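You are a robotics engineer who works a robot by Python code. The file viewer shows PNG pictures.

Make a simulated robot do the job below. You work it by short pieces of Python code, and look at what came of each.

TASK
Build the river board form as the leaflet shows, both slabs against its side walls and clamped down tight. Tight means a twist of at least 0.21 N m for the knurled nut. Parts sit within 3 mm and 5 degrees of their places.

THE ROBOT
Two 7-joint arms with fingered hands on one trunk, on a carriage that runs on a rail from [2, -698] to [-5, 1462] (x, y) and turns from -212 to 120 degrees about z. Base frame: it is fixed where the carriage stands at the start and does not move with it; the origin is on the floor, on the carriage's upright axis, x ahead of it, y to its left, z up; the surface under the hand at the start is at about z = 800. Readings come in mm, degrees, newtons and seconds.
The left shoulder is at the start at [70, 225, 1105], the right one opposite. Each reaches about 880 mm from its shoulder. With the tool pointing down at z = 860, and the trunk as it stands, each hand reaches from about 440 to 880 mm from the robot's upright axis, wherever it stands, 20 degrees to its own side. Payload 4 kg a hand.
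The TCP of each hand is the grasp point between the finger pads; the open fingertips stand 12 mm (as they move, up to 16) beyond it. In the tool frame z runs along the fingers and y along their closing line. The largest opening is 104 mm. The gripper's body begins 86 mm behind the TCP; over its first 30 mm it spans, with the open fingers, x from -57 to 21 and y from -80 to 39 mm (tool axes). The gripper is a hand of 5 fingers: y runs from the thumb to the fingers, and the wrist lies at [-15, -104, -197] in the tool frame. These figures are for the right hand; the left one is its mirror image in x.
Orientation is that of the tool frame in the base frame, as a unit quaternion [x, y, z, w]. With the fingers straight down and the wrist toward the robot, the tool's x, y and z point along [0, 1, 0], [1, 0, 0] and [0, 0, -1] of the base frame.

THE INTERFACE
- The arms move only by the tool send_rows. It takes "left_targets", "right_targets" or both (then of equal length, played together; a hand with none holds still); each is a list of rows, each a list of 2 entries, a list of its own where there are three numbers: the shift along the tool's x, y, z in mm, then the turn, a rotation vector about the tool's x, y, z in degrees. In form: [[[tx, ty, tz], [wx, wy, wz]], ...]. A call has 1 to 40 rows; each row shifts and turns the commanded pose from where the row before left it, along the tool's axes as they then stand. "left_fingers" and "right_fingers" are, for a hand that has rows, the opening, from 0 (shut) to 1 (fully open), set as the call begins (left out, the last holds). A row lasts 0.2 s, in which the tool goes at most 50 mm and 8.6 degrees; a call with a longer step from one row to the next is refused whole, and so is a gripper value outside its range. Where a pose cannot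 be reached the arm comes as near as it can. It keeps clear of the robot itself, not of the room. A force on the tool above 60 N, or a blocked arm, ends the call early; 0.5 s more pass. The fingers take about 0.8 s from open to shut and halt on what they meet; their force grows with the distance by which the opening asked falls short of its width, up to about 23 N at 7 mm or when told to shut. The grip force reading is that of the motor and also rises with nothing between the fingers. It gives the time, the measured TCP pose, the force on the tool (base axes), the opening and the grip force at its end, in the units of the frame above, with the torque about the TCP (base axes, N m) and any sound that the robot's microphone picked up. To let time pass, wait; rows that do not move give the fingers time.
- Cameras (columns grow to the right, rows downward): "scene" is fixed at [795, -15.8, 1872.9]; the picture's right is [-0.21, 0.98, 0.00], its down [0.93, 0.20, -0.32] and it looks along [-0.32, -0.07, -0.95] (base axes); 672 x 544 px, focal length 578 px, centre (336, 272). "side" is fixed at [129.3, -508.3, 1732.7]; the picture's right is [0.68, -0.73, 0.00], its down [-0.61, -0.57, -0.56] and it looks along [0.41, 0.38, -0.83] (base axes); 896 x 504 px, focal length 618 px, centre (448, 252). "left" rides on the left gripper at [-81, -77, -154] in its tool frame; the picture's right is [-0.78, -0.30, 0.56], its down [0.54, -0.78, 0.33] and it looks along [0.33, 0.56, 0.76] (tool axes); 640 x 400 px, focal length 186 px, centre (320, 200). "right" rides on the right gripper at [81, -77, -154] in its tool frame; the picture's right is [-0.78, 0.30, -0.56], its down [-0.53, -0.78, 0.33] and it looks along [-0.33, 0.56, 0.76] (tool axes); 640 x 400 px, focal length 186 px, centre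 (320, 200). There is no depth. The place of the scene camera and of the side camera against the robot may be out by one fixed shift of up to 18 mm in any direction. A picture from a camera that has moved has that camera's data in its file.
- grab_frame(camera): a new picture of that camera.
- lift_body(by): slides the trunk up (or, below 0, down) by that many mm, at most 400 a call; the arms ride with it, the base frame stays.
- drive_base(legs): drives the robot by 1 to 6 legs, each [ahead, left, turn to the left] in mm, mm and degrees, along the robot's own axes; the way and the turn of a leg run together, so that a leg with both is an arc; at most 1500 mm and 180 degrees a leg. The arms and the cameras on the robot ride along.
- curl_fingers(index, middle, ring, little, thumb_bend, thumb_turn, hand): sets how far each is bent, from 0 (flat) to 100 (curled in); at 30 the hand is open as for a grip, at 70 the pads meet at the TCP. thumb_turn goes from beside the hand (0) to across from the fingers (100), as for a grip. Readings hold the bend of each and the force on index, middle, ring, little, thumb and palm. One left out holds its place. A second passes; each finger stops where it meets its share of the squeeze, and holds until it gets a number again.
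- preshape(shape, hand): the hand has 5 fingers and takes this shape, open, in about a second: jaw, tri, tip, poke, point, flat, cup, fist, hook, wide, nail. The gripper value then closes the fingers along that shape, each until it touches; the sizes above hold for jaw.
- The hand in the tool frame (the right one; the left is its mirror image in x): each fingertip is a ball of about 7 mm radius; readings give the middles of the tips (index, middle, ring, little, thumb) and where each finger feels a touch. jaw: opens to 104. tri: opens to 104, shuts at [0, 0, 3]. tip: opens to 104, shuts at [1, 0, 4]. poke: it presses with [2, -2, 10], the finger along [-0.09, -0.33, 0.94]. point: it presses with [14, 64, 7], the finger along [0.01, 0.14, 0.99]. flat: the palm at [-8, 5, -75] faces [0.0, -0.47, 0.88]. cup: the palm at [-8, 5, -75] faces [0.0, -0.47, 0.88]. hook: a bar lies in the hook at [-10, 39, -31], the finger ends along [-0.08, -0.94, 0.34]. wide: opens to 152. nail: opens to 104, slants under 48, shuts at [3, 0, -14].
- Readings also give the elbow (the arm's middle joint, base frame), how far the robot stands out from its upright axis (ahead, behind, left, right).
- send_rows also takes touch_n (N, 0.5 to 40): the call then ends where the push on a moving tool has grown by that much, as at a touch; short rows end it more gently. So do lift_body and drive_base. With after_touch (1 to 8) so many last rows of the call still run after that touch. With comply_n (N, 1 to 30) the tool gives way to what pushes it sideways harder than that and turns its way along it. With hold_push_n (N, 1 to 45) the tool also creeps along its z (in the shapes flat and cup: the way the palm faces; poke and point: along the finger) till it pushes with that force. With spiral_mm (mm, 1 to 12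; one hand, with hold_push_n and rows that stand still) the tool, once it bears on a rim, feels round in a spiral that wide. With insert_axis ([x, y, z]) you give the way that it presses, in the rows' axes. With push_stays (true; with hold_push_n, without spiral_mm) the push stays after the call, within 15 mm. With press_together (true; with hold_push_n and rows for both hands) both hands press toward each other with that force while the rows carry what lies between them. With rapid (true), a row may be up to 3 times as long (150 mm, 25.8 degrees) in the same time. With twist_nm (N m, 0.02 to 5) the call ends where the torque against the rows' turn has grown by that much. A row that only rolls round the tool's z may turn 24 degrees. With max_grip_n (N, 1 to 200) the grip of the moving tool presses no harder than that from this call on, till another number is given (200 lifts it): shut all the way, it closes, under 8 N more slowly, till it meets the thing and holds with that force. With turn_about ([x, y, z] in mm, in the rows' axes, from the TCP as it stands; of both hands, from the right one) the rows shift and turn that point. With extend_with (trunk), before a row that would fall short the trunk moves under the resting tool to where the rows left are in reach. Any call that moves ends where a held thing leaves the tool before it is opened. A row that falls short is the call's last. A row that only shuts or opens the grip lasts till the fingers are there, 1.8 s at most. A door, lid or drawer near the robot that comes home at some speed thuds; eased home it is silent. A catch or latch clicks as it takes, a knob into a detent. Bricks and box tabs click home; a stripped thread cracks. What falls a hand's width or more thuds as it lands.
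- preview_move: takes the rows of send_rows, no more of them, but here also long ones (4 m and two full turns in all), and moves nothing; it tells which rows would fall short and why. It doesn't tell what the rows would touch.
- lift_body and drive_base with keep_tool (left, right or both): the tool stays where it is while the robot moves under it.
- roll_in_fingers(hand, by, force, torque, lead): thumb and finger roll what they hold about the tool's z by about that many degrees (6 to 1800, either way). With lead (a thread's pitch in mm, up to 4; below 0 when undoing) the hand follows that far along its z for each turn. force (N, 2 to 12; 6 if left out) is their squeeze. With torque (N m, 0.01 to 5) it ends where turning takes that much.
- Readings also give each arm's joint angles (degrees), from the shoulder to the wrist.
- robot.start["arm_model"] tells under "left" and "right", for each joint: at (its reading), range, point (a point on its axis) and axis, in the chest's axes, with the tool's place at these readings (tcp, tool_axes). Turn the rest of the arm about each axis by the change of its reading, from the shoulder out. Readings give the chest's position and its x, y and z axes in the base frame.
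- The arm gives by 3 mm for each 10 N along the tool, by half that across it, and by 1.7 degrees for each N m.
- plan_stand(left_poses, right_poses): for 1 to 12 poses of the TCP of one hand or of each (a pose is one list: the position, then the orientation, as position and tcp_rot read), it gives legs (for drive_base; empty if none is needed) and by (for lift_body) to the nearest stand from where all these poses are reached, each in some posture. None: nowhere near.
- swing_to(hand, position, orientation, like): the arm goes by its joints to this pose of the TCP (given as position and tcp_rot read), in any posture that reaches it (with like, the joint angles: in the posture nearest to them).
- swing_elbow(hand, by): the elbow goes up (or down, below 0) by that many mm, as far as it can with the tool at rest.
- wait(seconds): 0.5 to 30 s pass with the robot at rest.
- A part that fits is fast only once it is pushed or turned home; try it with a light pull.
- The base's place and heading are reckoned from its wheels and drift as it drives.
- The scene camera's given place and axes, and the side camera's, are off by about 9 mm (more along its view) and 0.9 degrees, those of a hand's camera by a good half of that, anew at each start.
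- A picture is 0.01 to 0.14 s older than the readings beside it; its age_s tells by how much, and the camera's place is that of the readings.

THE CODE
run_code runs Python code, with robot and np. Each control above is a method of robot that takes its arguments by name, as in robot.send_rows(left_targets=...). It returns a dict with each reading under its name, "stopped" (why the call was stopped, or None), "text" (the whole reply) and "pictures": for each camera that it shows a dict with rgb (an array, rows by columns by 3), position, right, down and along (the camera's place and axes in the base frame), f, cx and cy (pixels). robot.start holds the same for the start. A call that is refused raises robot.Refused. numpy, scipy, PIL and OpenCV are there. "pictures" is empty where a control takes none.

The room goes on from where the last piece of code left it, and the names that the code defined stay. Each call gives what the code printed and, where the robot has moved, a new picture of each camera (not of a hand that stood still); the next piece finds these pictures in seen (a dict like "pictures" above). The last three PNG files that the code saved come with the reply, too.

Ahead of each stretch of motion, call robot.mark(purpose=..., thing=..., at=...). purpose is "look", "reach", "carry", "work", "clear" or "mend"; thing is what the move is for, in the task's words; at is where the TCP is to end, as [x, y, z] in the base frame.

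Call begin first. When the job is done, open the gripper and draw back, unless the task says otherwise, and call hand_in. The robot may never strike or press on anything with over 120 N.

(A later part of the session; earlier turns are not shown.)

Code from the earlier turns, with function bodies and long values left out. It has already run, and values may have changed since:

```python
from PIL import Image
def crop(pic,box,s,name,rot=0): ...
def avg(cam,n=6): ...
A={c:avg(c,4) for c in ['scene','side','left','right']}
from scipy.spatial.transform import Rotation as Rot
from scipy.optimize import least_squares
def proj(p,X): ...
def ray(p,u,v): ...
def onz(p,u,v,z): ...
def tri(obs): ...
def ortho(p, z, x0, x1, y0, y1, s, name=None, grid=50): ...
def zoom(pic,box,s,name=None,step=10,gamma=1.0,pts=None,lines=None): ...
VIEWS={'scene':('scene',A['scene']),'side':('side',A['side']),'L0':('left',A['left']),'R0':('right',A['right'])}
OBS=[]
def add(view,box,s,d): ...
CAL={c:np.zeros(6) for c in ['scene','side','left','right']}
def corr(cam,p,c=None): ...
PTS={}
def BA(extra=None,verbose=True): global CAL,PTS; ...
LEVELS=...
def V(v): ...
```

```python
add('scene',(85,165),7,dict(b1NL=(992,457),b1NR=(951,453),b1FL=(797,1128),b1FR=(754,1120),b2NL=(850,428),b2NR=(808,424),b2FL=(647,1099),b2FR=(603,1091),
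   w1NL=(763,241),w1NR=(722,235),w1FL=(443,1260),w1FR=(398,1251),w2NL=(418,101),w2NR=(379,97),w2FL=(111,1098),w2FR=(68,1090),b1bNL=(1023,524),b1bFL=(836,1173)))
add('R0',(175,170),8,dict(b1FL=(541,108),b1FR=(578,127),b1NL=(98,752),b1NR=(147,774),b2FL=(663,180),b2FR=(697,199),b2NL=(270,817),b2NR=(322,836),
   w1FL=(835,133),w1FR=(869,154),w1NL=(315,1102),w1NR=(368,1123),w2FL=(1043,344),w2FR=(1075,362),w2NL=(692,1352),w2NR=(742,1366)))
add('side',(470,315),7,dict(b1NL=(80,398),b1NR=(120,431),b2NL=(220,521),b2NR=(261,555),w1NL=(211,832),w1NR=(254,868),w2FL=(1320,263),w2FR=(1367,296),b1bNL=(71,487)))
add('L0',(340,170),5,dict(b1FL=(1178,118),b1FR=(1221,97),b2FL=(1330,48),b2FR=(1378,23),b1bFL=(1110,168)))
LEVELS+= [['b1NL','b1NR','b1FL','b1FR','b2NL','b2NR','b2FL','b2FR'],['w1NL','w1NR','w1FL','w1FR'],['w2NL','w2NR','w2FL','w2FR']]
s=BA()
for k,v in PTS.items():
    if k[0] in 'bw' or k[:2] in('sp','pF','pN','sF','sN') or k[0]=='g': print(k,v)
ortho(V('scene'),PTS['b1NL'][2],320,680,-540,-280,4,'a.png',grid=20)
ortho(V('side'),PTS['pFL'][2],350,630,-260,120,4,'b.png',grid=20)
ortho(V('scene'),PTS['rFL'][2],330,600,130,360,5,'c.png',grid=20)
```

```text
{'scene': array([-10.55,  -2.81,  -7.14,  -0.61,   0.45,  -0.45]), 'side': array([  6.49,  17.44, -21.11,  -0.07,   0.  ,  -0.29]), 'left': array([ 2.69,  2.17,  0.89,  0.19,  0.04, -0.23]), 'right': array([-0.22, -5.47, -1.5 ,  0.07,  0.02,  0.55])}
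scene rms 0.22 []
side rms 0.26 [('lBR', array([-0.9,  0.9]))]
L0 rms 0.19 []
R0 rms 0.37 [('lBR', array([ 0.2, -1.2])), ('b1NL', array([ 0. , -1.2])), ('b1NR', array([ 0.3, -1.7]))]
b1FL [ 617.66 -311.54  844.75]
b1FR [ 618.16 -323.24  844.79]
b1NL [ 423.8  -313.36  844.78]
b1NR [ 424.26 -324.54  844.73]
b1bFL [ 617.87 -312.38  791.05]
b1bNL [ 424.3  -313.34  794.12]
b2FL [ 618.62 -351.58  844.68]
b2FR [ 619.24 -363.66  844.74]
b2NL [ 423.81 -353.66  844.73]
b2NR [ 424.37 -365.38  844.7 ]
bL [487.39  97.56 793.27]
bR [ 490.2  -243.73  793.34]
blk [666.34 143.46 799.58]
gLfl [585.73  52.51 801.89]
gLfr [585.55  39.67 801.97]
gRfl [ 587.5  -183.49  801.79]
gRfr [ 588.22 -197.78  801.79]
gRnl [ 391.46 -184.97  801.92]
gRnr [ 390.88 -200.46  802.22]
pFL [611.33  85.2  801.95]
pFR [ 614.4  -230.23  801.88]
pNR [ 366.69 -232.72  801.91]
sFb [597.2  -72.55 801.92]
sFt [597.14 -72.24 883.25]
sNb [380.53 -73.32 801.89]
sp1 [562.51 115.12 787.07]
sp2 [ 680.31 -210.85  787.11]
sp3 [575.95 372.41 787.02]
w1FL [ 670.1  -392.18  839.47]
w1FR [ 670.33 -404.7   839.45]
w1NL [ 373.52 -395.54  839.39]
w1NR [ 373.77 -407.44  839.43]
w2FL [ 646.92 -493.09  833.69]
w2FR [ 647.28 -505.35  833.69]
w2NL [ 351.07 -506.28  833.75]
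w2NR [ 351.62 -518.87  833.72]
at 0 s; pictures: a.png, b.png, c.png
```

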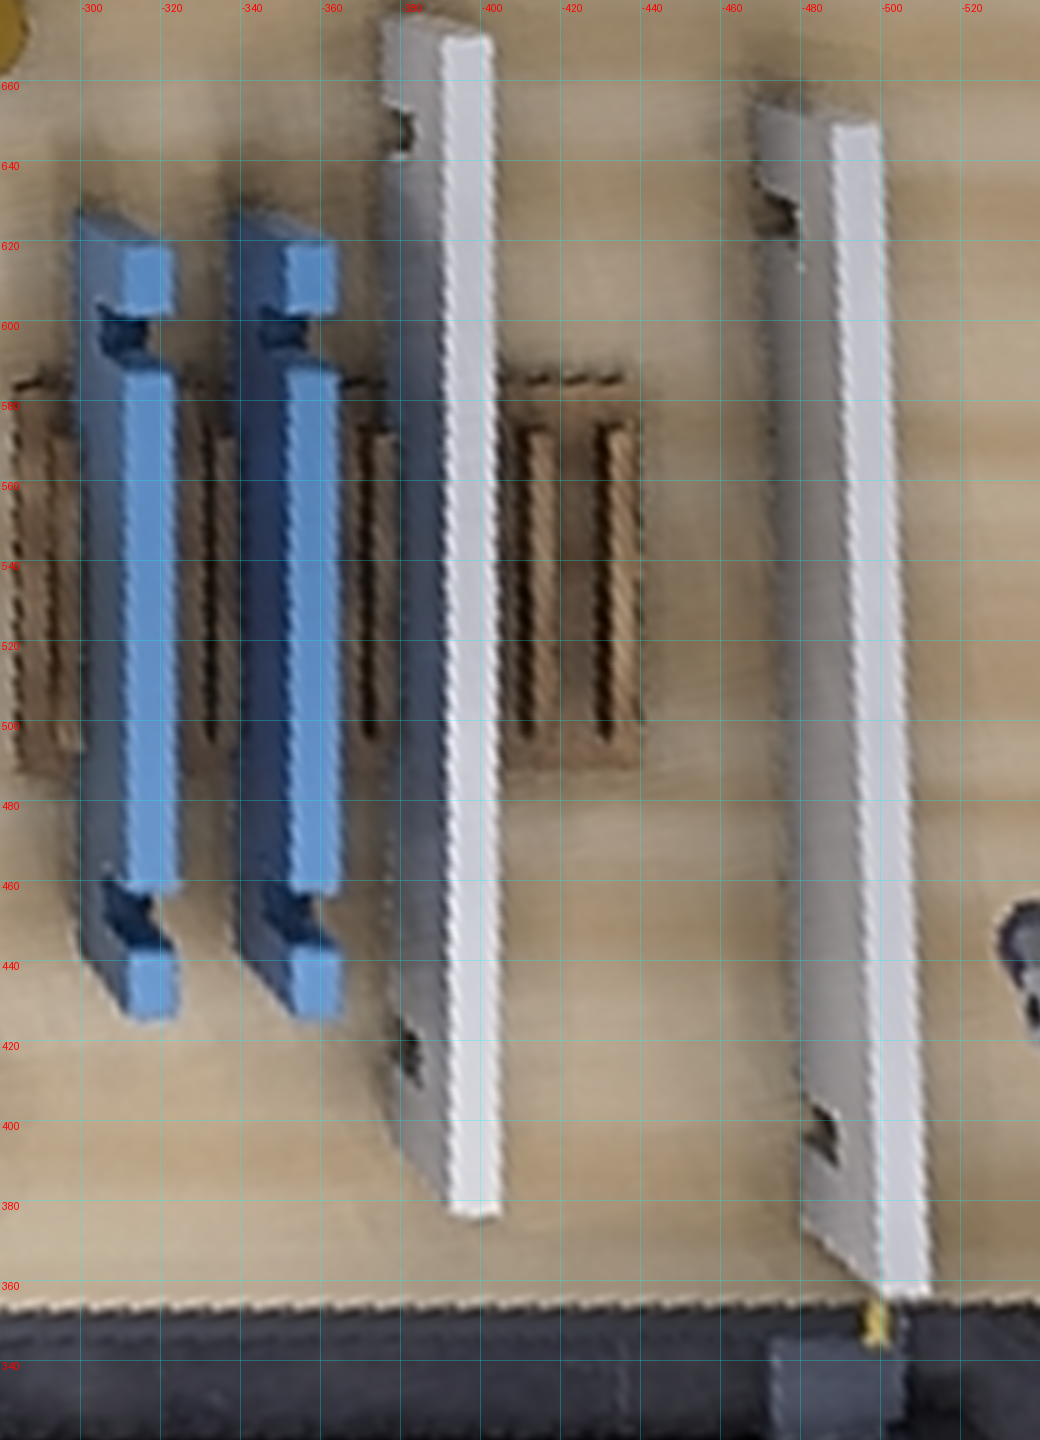

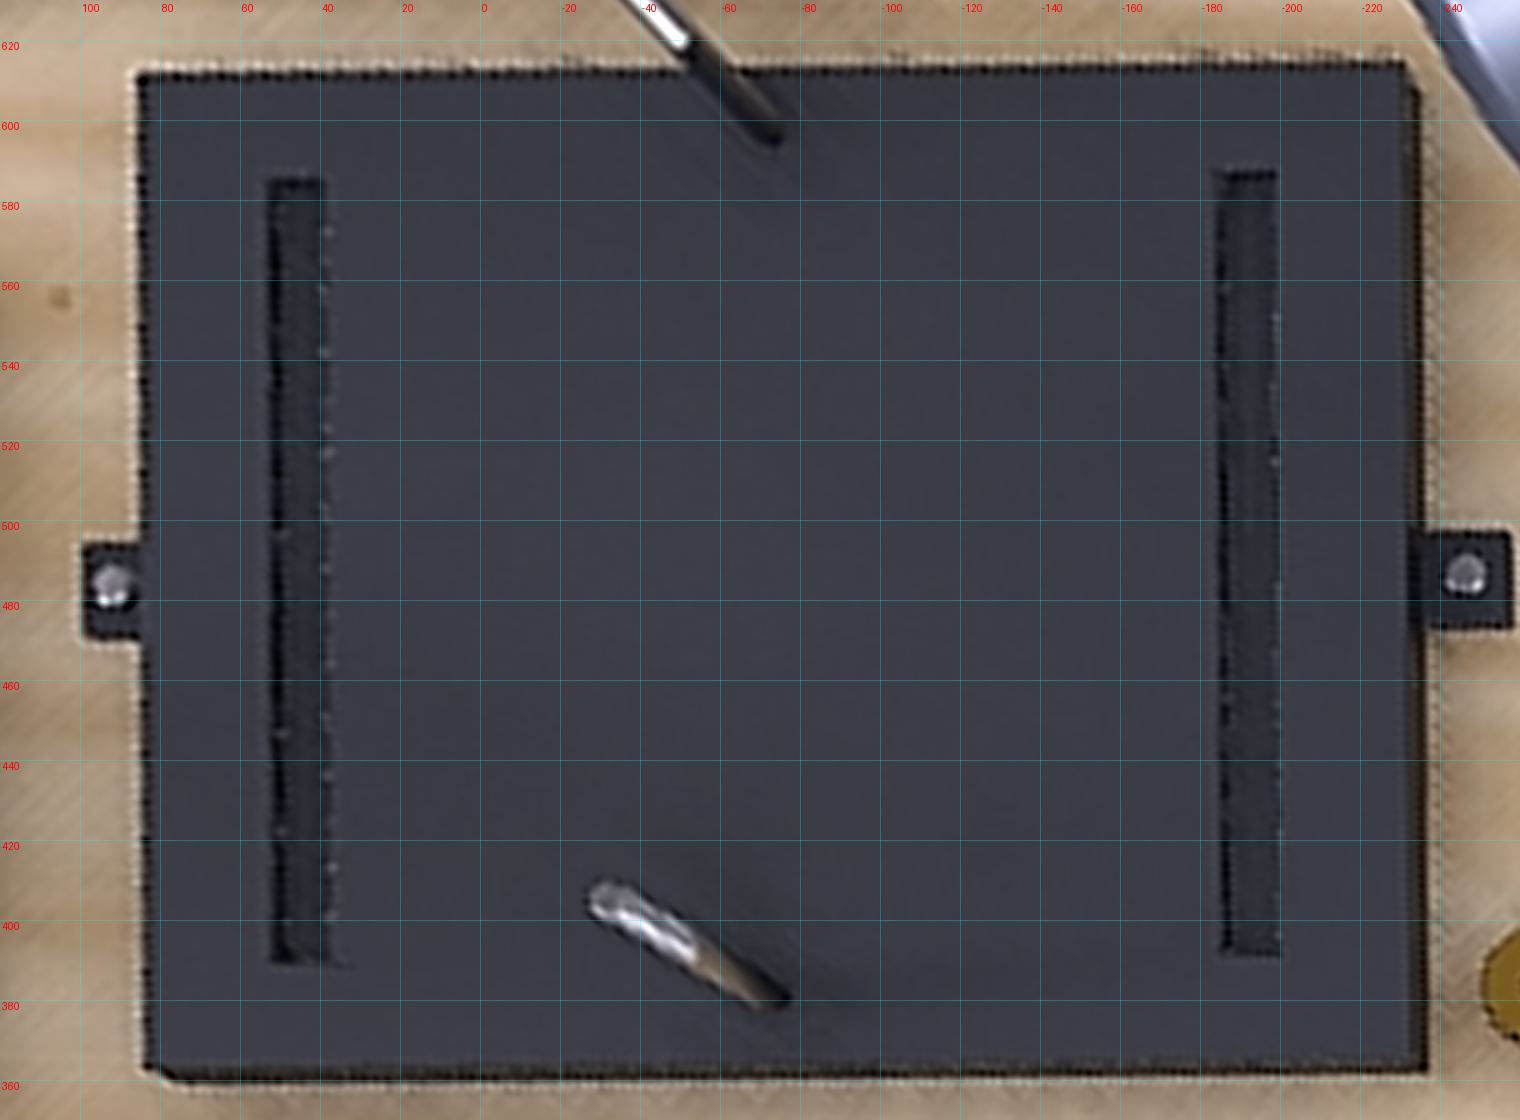

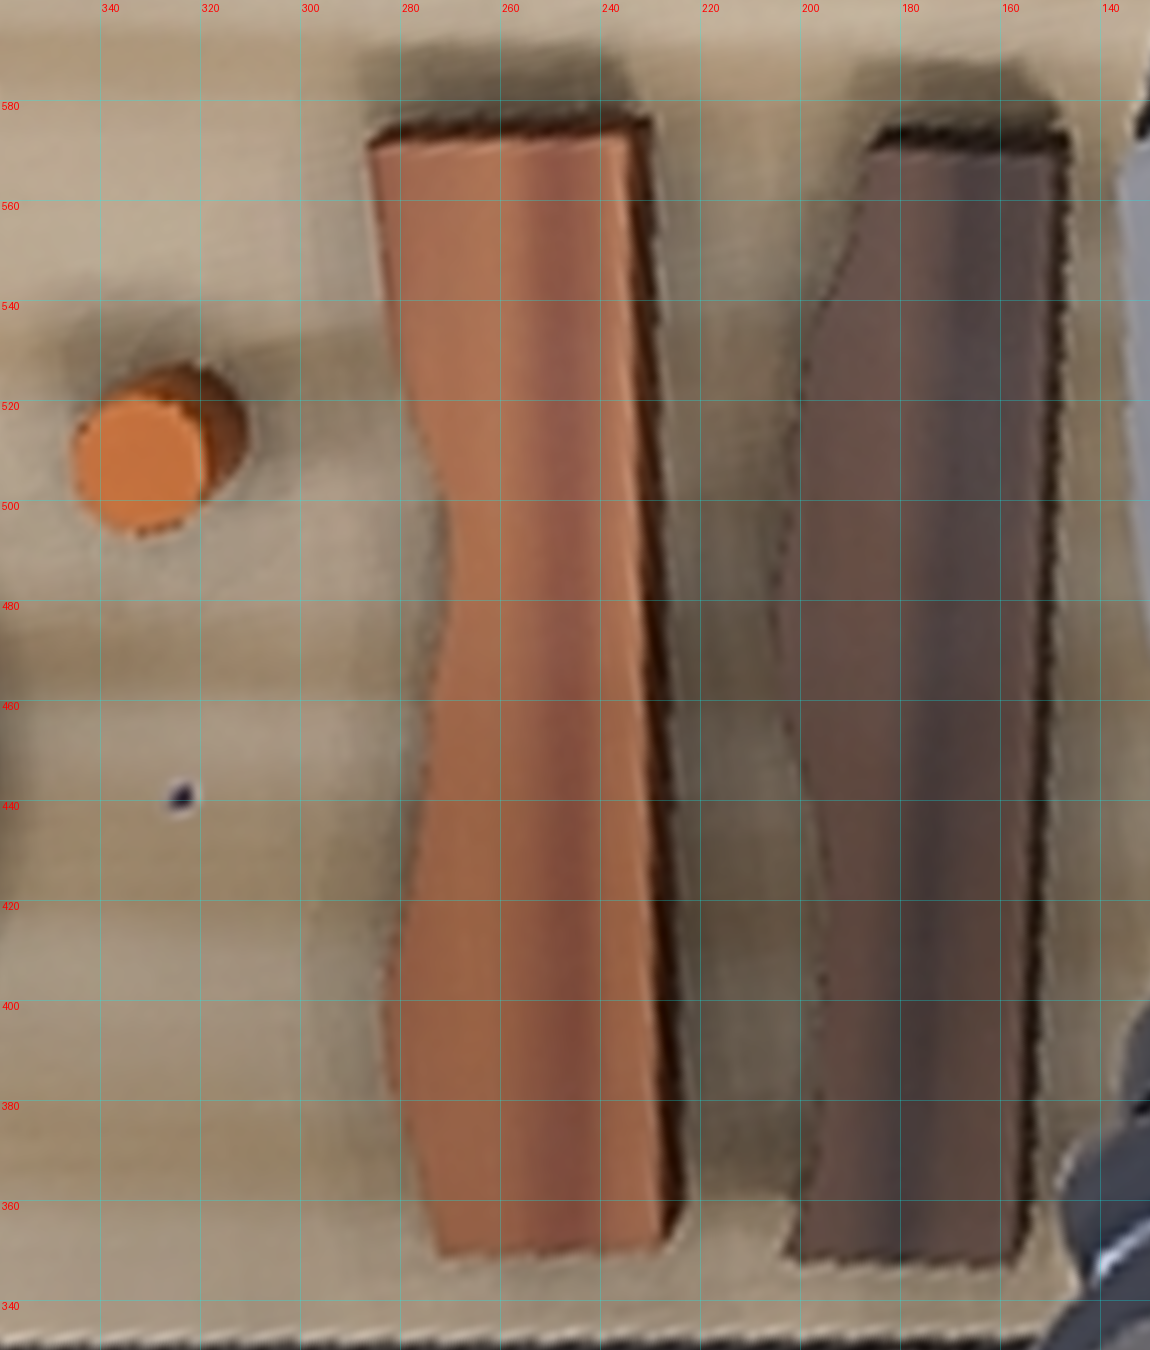

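```python
from scipy.spatial.transform import Slerp
LAST=robot.start
def meas(h,r=None):
    r=r or LAST
    return np.array(r[h+'_position'],float),Rot.from_quat(r[h+'_tcp_rot'])
R0=Rot.from_matrix(np.array([[0,1,0],[1,0,0],[0,0,-1]],float).T)
def RY(yaw,tilt=0):  # yaw of tool y from base x; tilt about tool x
    return Rot.from_euler('z',yaw,degrees=True)*R0*Rot.from_euler('x',tilt,degrees=True)
def yaw_of(R):
    y=R.apply([0,1,0]); return np.degrees(np.arctan2(y[1],y[0]))
CMD={'left':(meas('left')[0],RY(0)),'right':(meas('right')[0],RY(0))}
def dense(start,wps,rad=40):
    P=[np.array(start[0],float)]+[np.array(w[0],float) for w in wps]; Rs=[start[1]]+[w[1] for w in wps]
    sl=Slerp(np.arange(len(P)),Rot.concatenate(Rs))
    def lin(t):
        i=min(int(t),len(P)-2); return P[i]+(P[i+1]-P[i])*(t-i)
    L=[max(np.linalg.norm(P[i+1]-P[i]),1e-6) for i in range(len(P)-1)]
    pts=[];ts=[];t0=0
    for i in range(1,len(P)):
        if i<len(P)-1:
            r=wps[i-1][2] if len(wps[i-1])>2 else rad
            a=i-min(r/L[i-1],.5); b=i+min(r/L[i],.5)
        else: a=b=i
        for t in np.linspace(t0,a,60): pts.append(lin(t));ts.append(t)
        if b>a:
            for u in np.linspace(0,1,40):
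                pts.append((1-u)**2*lin(a)+2*u*(1-u)*P[i]+u*u*lin(b));ts.append((1-u)**2*a+2*u*(1-u)*i+u*u*b)
        t0=b
    return np.array(pts),np.clip(np.array(ts),0,len(P)-1),sl
def plan(start,wps,v=40,w=7.5,n=None,ease=True):
    pts,ts,sl=dense(start,wps); Rs=sl(ts)
    dc=np.maximum(np.linalg.norm(np.diff(pts,axis=0),axis=1)/v,np.degrees((Rs[:-1].inv()*Rs[1:]).magnitude())/w)+1e-9
    c=np.concatenate([[0],np.cumsum(dc)])
    if n is None: n=int(np.ceil(c[-1]+(2 if ease and c[-1]>1 else 0))) or 1
    k=np.arange(n); wt=np.minimum(1,np.minimum(k+1,n-k)/3) if ease else np.ones(n)
    cs=np.cumsum(wt)/wt.sum()*c[-1]
    return [(np.array([np.interp(x,c,pts[:,j]) for j in range(3)]),sl(float(np.interp(x,c,ts)))) for x in cs]
def rows_of(start,poses):
    p,R=start;rows=[]
    for q,S in poses:
        rows.append([R.inv().apply(q-p).round(3).tolist(),np.degrees((R.inv()*S).as_rotvec()).round(4).tolist()]);p,R=q,S
    return rows
def show(r,hs=('left','right')):
    print('t',r['time_s'],'stopped:',r['stopped'])
    for h in hs:
        p,R=meas(h,r); print(h,p,'yaw %.2f'%yaw_of(R),'z',(R.apply([0,0,1])*57.3)[:2],'F',r[h+'_force'],'T',r[h+'_wrist_torque'],'w',r[h+'_width'],'ff',r[h+'_finger forces'],'| cmd-meas',CMD[h][0]-p)
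    for l in r['text'].split('\n'):
        if not l.startswith(('left_','right_','time_s','trunk travel','robot x','stands out','chest')): print('  >',l)
def move(left=None,right=None,lf=None,rf=None,v=40,w=7.5,still=0,ease=True,preview=False,**kw):
    global LAST
    W={h:x for h,x in(('left',left),('right',right)) if x is not None}
    n=max(len(plan(CMD[h],x,v,w,ease=ease)) if x else 0 for h,x in W.items())
    a=dict(kw);end={}
    for h,x in W.items():
        ps=plan(CMD[h],x,v,w,n,ease) if x else [CMD[h]]*n
        end[h]=ps[-1] if ps else CMD[h]
        a[h+'_targets']=rows_of(CMD[h],ps)+[[[0,0,0],[0,0,0]]]*still
    if preview:
        r=robot.preview_move(**{k:x for k,x in a.items() if k.endswith('_targets')}); print(n,r['text']); return r
    if lf is not None: a['left_fingers']=lf
    if rf is not None: a['right_fingers']=rf
    r=robot.send_rows(**a); LAST=r
    for h in W:
        CMD[h]=end[h]
        if r['stopped'] or 'hold_push_n' in kw or 'comply_n' in kw: CMD[h]=(meas(h)[0],end[h][1] if not r['stopped'] or (end[h][1].inv()*meas(h)[1]).magnitude()<0.015 else meas(h)[1])
    show(r,W); return r
def pv(h,wps):
    ps=[(np.array(p,float),R) for p,R in wps]
    r=robot.preview_move(**{h+'_targets':rows_of(CMD[h],ps)}); print(h,[ (list(p),round(yaw_of(R))) for p,R in wps][-1],r['text'][:600]);return r
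pv('right',[([521,-318,900],RY(90)),([521,-318,835],RY(90)),([521,-318,940],RY(90)),([488,46,940],RY(90)),([488,46,838],RY(90))])
pv('right',[([499,-505,900],RY(90)),([499,-505,824],RY(90)),([499,-505,940],RY(90)),([417,-73,940],RY(0)),([417,-73,838],RY(0))])
pv('right',[([384,-266,900],RY(45)),([384,-266,800],RY(45)),([384,-266,940],RY(45)),([380,-73,940],RY(45)),([380,-73,870],RY(45))])
pv('left',[([460,255,950],RY(-90)),([460,255,796],RY(-90)),([460,255,950],RY(-90)),([510,-73,940],RY(0)),([510,-73,812],RY(0))])
pv('left',[([744,262,950],RY(-45)),([744,262,800],RY(-45)),([744,262,950],RY(-45)),([535,-73,940],RY(-90)),([535,-73,835],RY(-90))])
```

```text
right ([488, 46, 838], 90) every row is in reach
right fingertips at the last pose, as now bent (base frame): [[482.0, 104.0, 835.0], [499.0, 105.0, 834.0], [516.0, 105.0, 838.0], [531.0, 103.0, 857.0], [488.0, -13.0, 836.0]]
right ([417, -73, 838], 0) every row is in reach
right fingertips at the last pose, as now bent (base frame): [[475.0, -67.0, 835.0], [476.0, -84.0, 834.0], [476.0, -101.0, 838.0], [474.0, -116.0, 857.0], [358.0, -73.0, 836.0]]
right ([380, -73, 870], 45) every row is in reach
right fingertips at the last pose, as now bent (base frame): [[417.0, -28.0, 867.0], [429.0, -39.0, 866.0], [441.0, -51.0, 870.0], [451.0, -63.0, 889.0], [338.0, -115.0, 868.0]]
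left ([510, -73, 812], 0) every row is in reach
left fingertips at the last pose, as now bent (base frame): [[568.0, -78.0, 809.0], [569.0, -61.0, 808.0], [570.0, -44.0, 812.0], [567.0, -29.0, 831.0], [451.0, -72.0, 811.0]]
left ([535, -73, 835], -90) every row is in reach
left fingertips at the last pose, as now bent (base frame): [[529.0, -130.0, 833.0], [546.0, -131.0, 831.0], [563.0, -132.0, 835.0], [578.0, -129.0, 854.0], [535.0, -13.0, 833.0]]
at 0 s; pictures: scene, side
```

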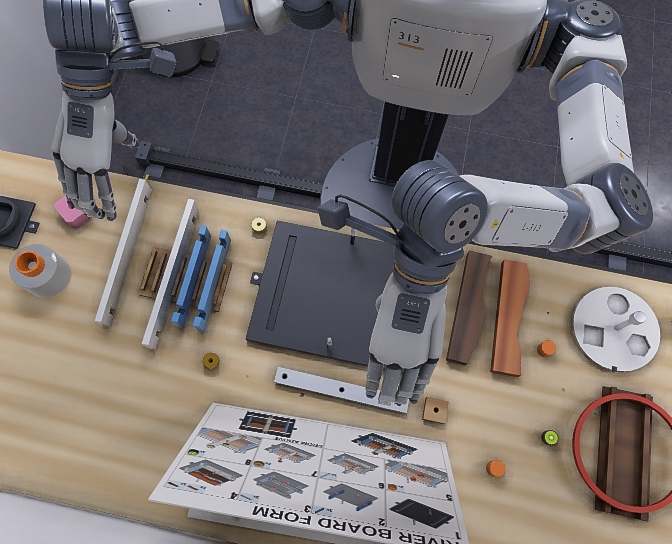

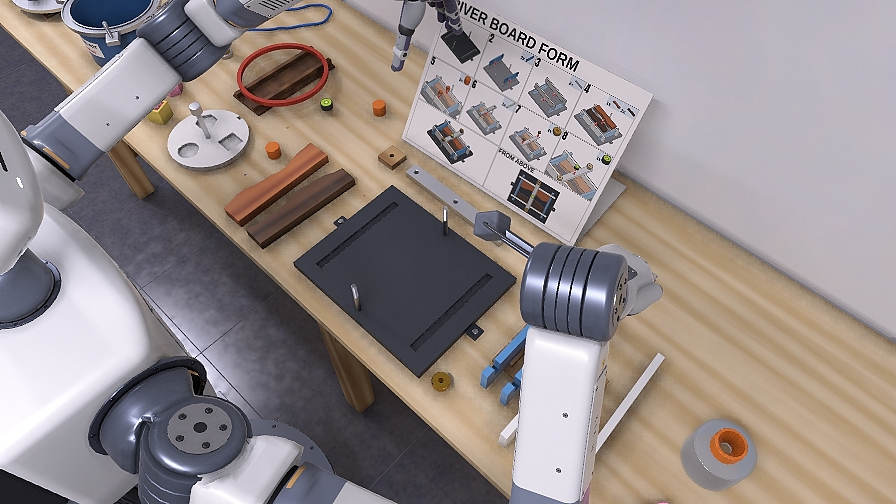

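```python
robot.mark(purpose='reach',thing='first blue end wall',at=[521,-318,885])
r=robot.preshape(shape='tri',hand='right'); LAST=r; print(r['right_fingertips'],r['right_bend'])
r=move(right=[([521,-318,960],RY(90.5)),([521,-318,885],RY(90.5))],left=[([560,170,1100],RY(-45)),([462,253,960],RY(-88))],rf=0.24)
print(r['right_fingertips'],r['right_bend'],r['right_joint angles'],r['left_joint angles'],r['chest position'])
```

```text
[[8.0, 58.4, 3.5], [-8.9, 59.1, 4.0], [-25.3, -8.2, -50.2], [-35.8, -9.4, -54.6], [0.0, -59.1, 3.0]] [31.0, 30.0, 92.0, 92.0, 30.0, 97.0]
t 4.8 stopped: None
left [463.1 254.8 960.4] yaw -88.17 z [-0.    0.23] F [0.8, 1.1, 0.6] T [0.01, 0.02, -0.01] w 103.5 ff [0.1, 0.1, 0.0, 0.0, 0.0, 0.1] | cmd-meas [-1.1 -1.8 -0.4]
right [ 520.3 -319.3  884.3] yaw 90.46 z [0.11 0.23] F [0.5, -0.1, -0.5] T [-0.01, -0.02, 0.01] w 26.4 ff [0.0, 0.0, 0.1, 0.0, 0.0, 0.0] | cmd-meas [0.7 1.3 0.7]
  > left joints allow a turn about the tool's z of: [140.0, -200.0]
  > right joints allow a turn about the tool's z of: [220.0, -120.0]
[[8.4, 18.9, 4.7], [-7.2, 19.9, 3.8], [-24.7, -6.8, -56.3], [-36.6, -8.8, -62.1], [0.0, -20.7, 3.0]] [61.0, 60.0, 95.0, 96.0, 60.0, 100.0] [50.4, 54.7, -34.2, 86.6, 101.5, -95.3, -65.8] [56.7, 59.8, -36.7, 106.1, 108.0, -91.6, -44.8] [1.1, -0.1, 1104.2]
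at 5 s; pictures: scene, right, left, side
```

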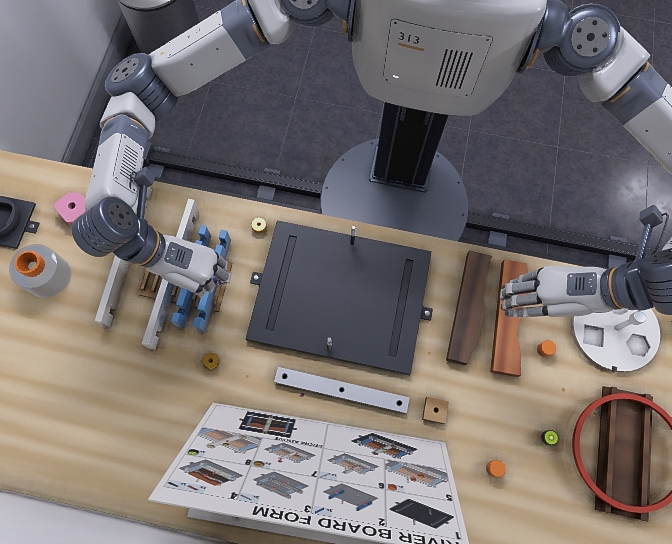

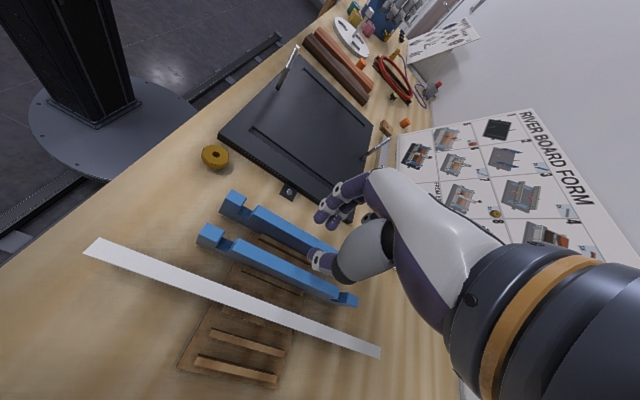

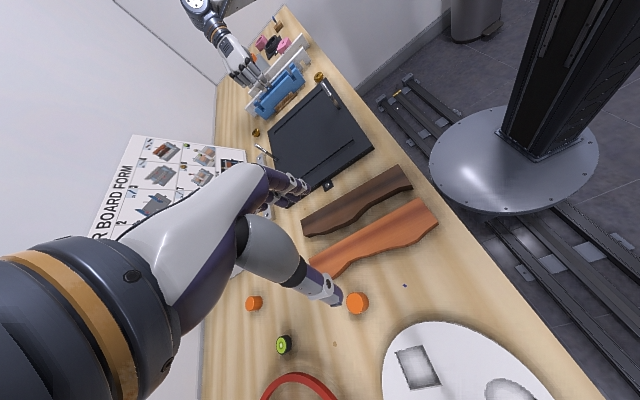

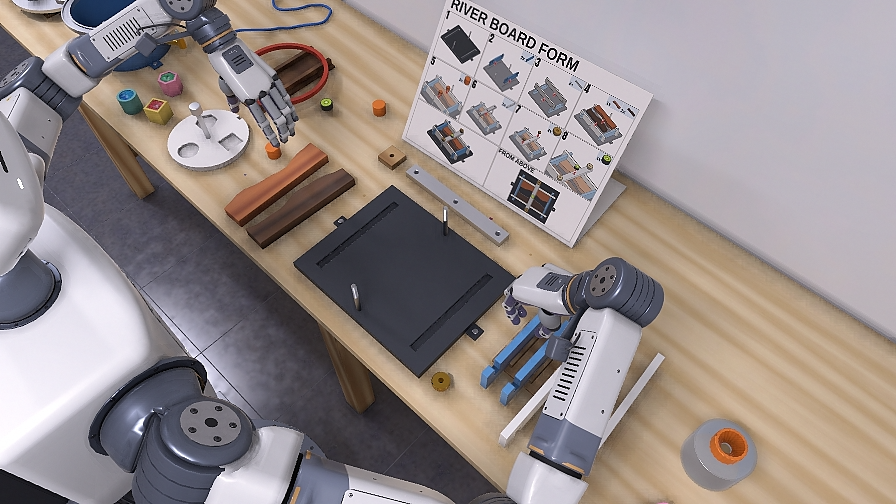

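```python
def snap(tag,cams=('left','right','scene','side'),n=3):
    for c in cams:
        VIEWS[{'left':'L','right':'R','scene':'scene','side':'side'}[c]+str(tag)]=(c,avg(c,n))
    POSE[tag]={h:meas(h) for h in('left','right')}; POSE[tag]['r']=LAST
POSE={}
snap(1)
pp=np.array(list(PTS.values()))
zoom(V('R1'),(70,130,390,370),5,'a.png',gamma=0.7,pts=proj(V('R1'),pp))
zoom(V('R1'),(210,20,420,210),7,'b.png',gamma=0.6,pts=proj(V('R1'),pp))
zoom(V('L1'),(230,60,450,360),5,'c.png',gamma=0.7,pts=proj(V('L1'),pp))
```

```text
at 5 s; pictures: a.png, b.png, c.png
```

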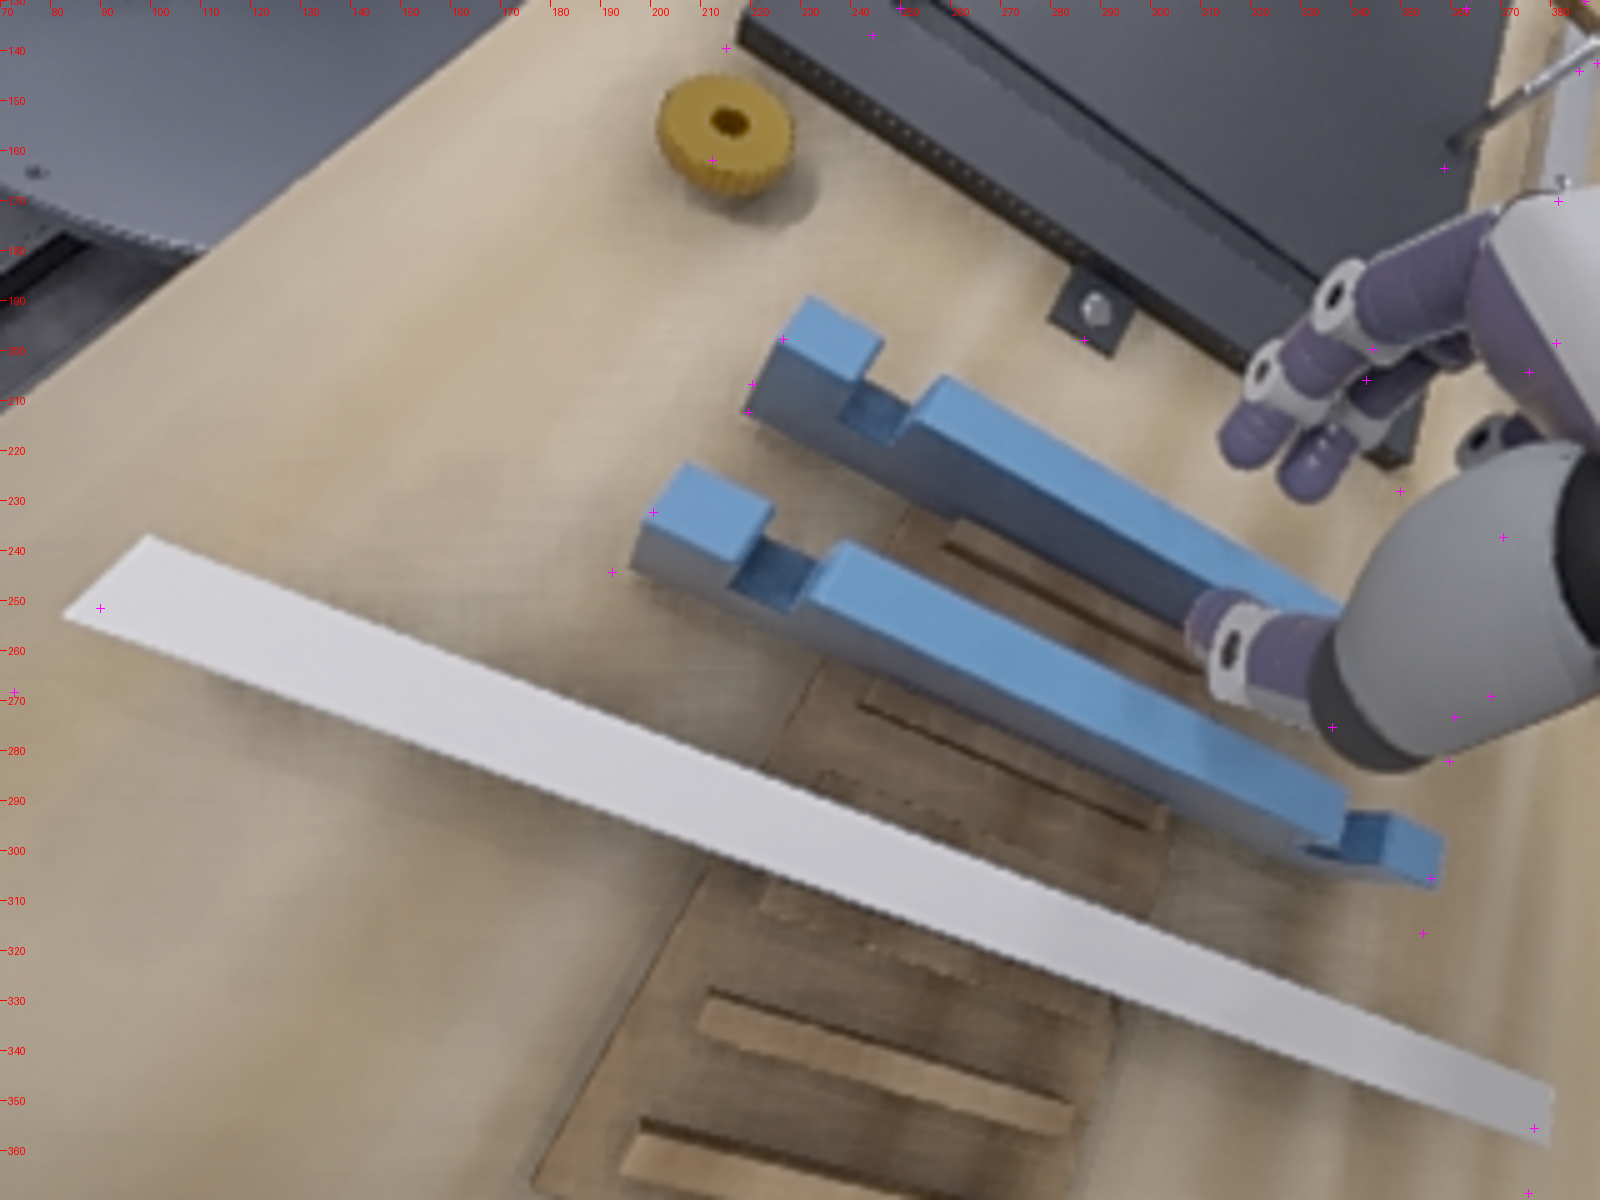

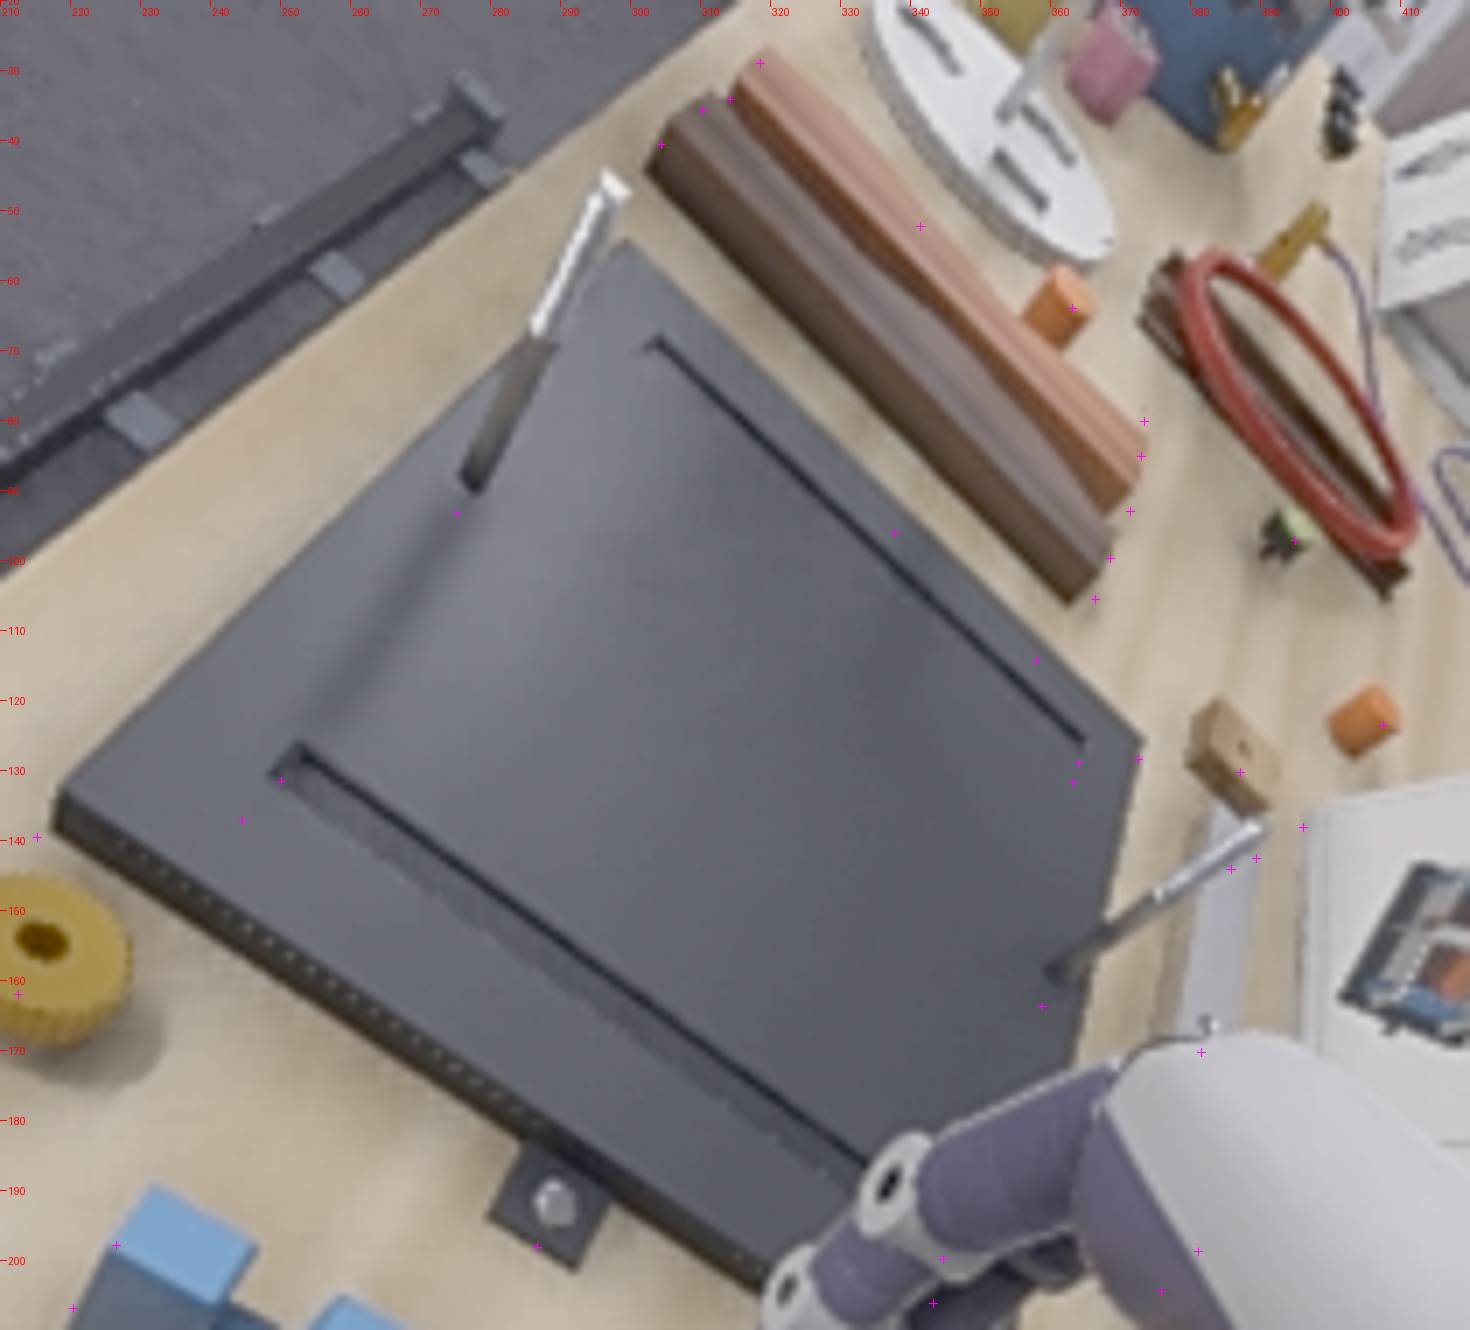

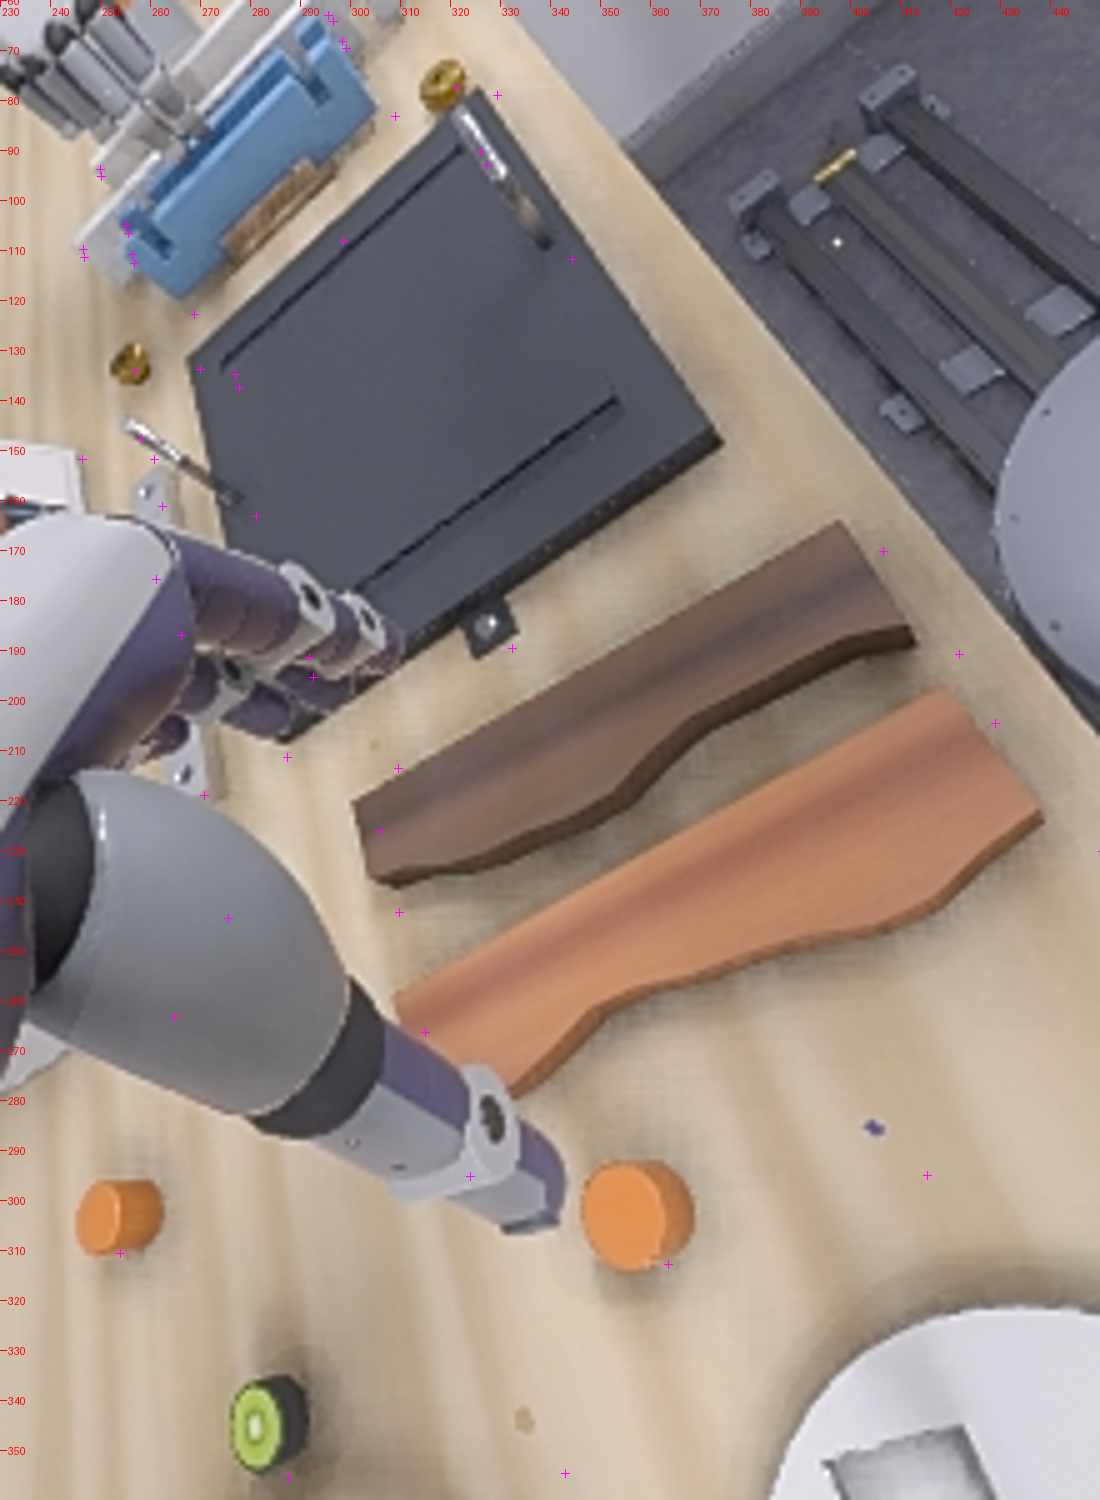

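```python
add('R1',(70,130),5,dict(b1NL=(809,294),b1NR=(779,337),b2NL=(686,461),b2NR=(646,515),w1NL=(149,534),w1NR=(62,614),w1FL=(1555,1087),w1FR=(1548,1148),b2FL=(1443,838),b2FR=(1437,889),nutN=(729,122),bR=(1096,308)))
add('R1',(210,20),7,dict(pNR=(60,790),gRnl=(300,742),gRnr=(268,775),pFL=(1144,740),pNL=(626,238),sNb=(472,481),sFb=(1056,972),sNt=(616,183),sFt=(1259,824),blk=(1245,748),hM=(1207,1023),gLfl=(1087,738),gLnl=(660,336),rNL=(766,45),rNR=(738,78),dNR=(669,120)))
add('L1',(230,60),5,dict(pFR=(187,358),pNR=(478,87),pNL=(712,428),bL=(488,624),sp1=(375,744),sp3=(524,1419),cb=(874,1127),pad1=(622,1215),pad2=(98,1218),lev=(255,1427),dNR=(838,519),dNL=(907,625),dFR=(352,803),dFL=(368,874),rNR=(944,683),rNL=(1038,805),rFR=(394,994),hR=(148,491),hL=(183,774),sFt=(130,423),sFb=(237,498),sNb=(545,242),gLnr=(615,395),gRfr=(220,364)))
add('scene',(0,0),1,{})
s=BA()
for k,v in PTS.items(): print(k,v,end='; ')
```

```text
{'scene': array([-15.94,  -9.01,   6.34,  -0.58,   0.66,   0.03]), 'side': array([ -0.5 ,  15.58, -10.64,  -0.05,   0.29,   0.16]), 'left': array([ 5.82,  4.32, -4.75,  0.56,  0.19,  0.13]), 'right': array([-3.33, -4.35, -8.14, -0.11,  0.37,  1.04])}
scene rms 0.24 []
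side rms 0.28 [('lBR', array([-0.8,  0.9]))]
L0 rms 0.21 []
R0 rms 0.43 [('lBR', array([ 0. , -1.1])), ('b1NL', array([ 0.2, -1.5])), ('b1NR', array([ 0.6, -2. ])), ('b2NL', array([ 0.8, -0.9])), ('b2NR', array([ 0.3, -1.1]))]
L1 rms 0.27 [('dFL', array([0.2, 0.9]))]
R1 rms 0.25 []
b1FL [ 609.38 -310.67  856.13]; b1FR [ 609.75 -322.14  856.16]; b1NL [ 419.99 -310.3   856.15]; b1NR [ 420.32 -321.32  856.08]; b1bFL [ 609.56 -311.25  804.23]; b1bNL [ 420.25 -310.41  807.47]; b2FL [ 609.9  -350.1   855.91]; b2FR [ 610.28 -361.66  856.06]; b2NL [ 419.91 -349.95  856.07]; b2NR [ 420.13 -361.08  856.07]; bL [485.42  91.08 806.28]; bR [ 485.16 -242.82  806.41]; blk [660.97 133.89 813.46]; cb [435.12 318.56 800.72]; cr [ 683.17 -106.94  803.3 ]; dFL [568.07 175.73 819.06]; dFR [566.59 140.25 818.77]; dNL [350.72 195.35 818.69]; dNR [349.19 150.06 818.89]; gLfl [581.44  45.89 815.28]; gLfr [581.2   33.34 815.33]; gLnl [389.58  47.37 813.77]; gLnr [389.29  33.09 813.47]; gRfl [ 581.03 -184.87  815.14]; gRfr [ 581.69 -198.79  815.1 ]; gRnl [ 389.32 -184.55  815.1 ]; gRnr [ 388.76 -199.48  815.68]; hL [662.76  67.11 814.75]; hM [660.44 -38.37 814.72]; hR [ 658.55 -144.28  814.74]; lBL [712.5  159.18 804.35]; lBR [ 730.49 -260.06  809.74]; lTR [ 880.87 -253.89 1065.04]; lev [666.84 337.41 822.21]; nutF [ 659.42 -281.91  818.46]; nutN [ 380.2  -263.31  818.45]; pFL [606.86  77.6  815.26]; pFR [ 606.9  -230.82  815.21]; pNL [364.62  79.72 813.72]; pNR [ 364.41 -231.16  815.13]; pad1 [508.56 317.6  823.78]; pad2 [737.79 250.33 823.83]; rFL [568.48 274.36 818.95]; rFR [570.68 223.49 818.74]; rNL [351.57 262.51 818.8 ]; rNR [353.1  218.82 818.79]; sFb [591.5  -76.48 815.54]; sFt [591.21 -75.8  893.51]; sNb [379.51 -75.69 815.37]; sNt [379.35 -76.29 894.93]; sp1 [559.19 107.41 800.7 ]; sp2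 [ 671.63 -212.48  800.77]; sp3 [574.75 358.82 800.69]; w1FL [ 660.45 -390.13  852.18]; w1FR [ 660.25 -402.12  852.09]; w1NL [ 370.12 -389.84  851.95]; w1NR [ 370.02 -401.7   851.96]; w2FL [ 636.43 -488.31  845.85]; w2FR [ 636.66 -500.3   845.85]; w2NL [ 346.44 -498.59  845.87]; w2NR [ 346.88 -510.92  845.84];
at 5 s; pictures: none, as the robot has not moved
```

```python
def tips(tag,h):
    p,R=POSE[tag][h]; return p+R.apply(np.array(POSE[tag]['r'][h+'_fingertips']))
def circ(pic,X,r=7):
    d=X-pic['position'];d/=np.linalg.norm(d);a=np.cross(d,[0,0,1.]);a/=np.linalg.norm(a);b=np.cross(d,a)
    t=np.linspace(0,2*np.pi,30); return proj(pic,X+r*(np.outer(np.cos(t),a)+np.outer(np.sin(t),b)))
T=tips(1,'right');TL=tips(1,'left')
zoom(V('R1'),(295,175,385,285),11,'a.png',gamma=0.7,lines=[circ(V('R1'),t) for t in T])
zoom(V('L1'),(260,155,360,320),8,'b.png',gamma=0.7,lines=[circ(V('L1'),t) for t in TL])
i1=zoom(V('side1'),(490,260,590,350),8,gamma=0.7,lines=[circ(V('side1'),t) for t in T])
i2=zoom(V('side1'),(210,60,310,150),8,gamma=0.7,lines=[circ(V('side1'),t) for t in TL])
def hcat(ims,name):
    o=Image.new('RGB',(sum(i.width for i in ims),max(i.height for i in ims)));x=0
    for i in ims:o.paste(i,(x,0));x+=i.width
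    o.save(name)
hcat([i1,i2],'c.png')
```

```text
at 5 s; pictures: a.png, b.png, c.png
```

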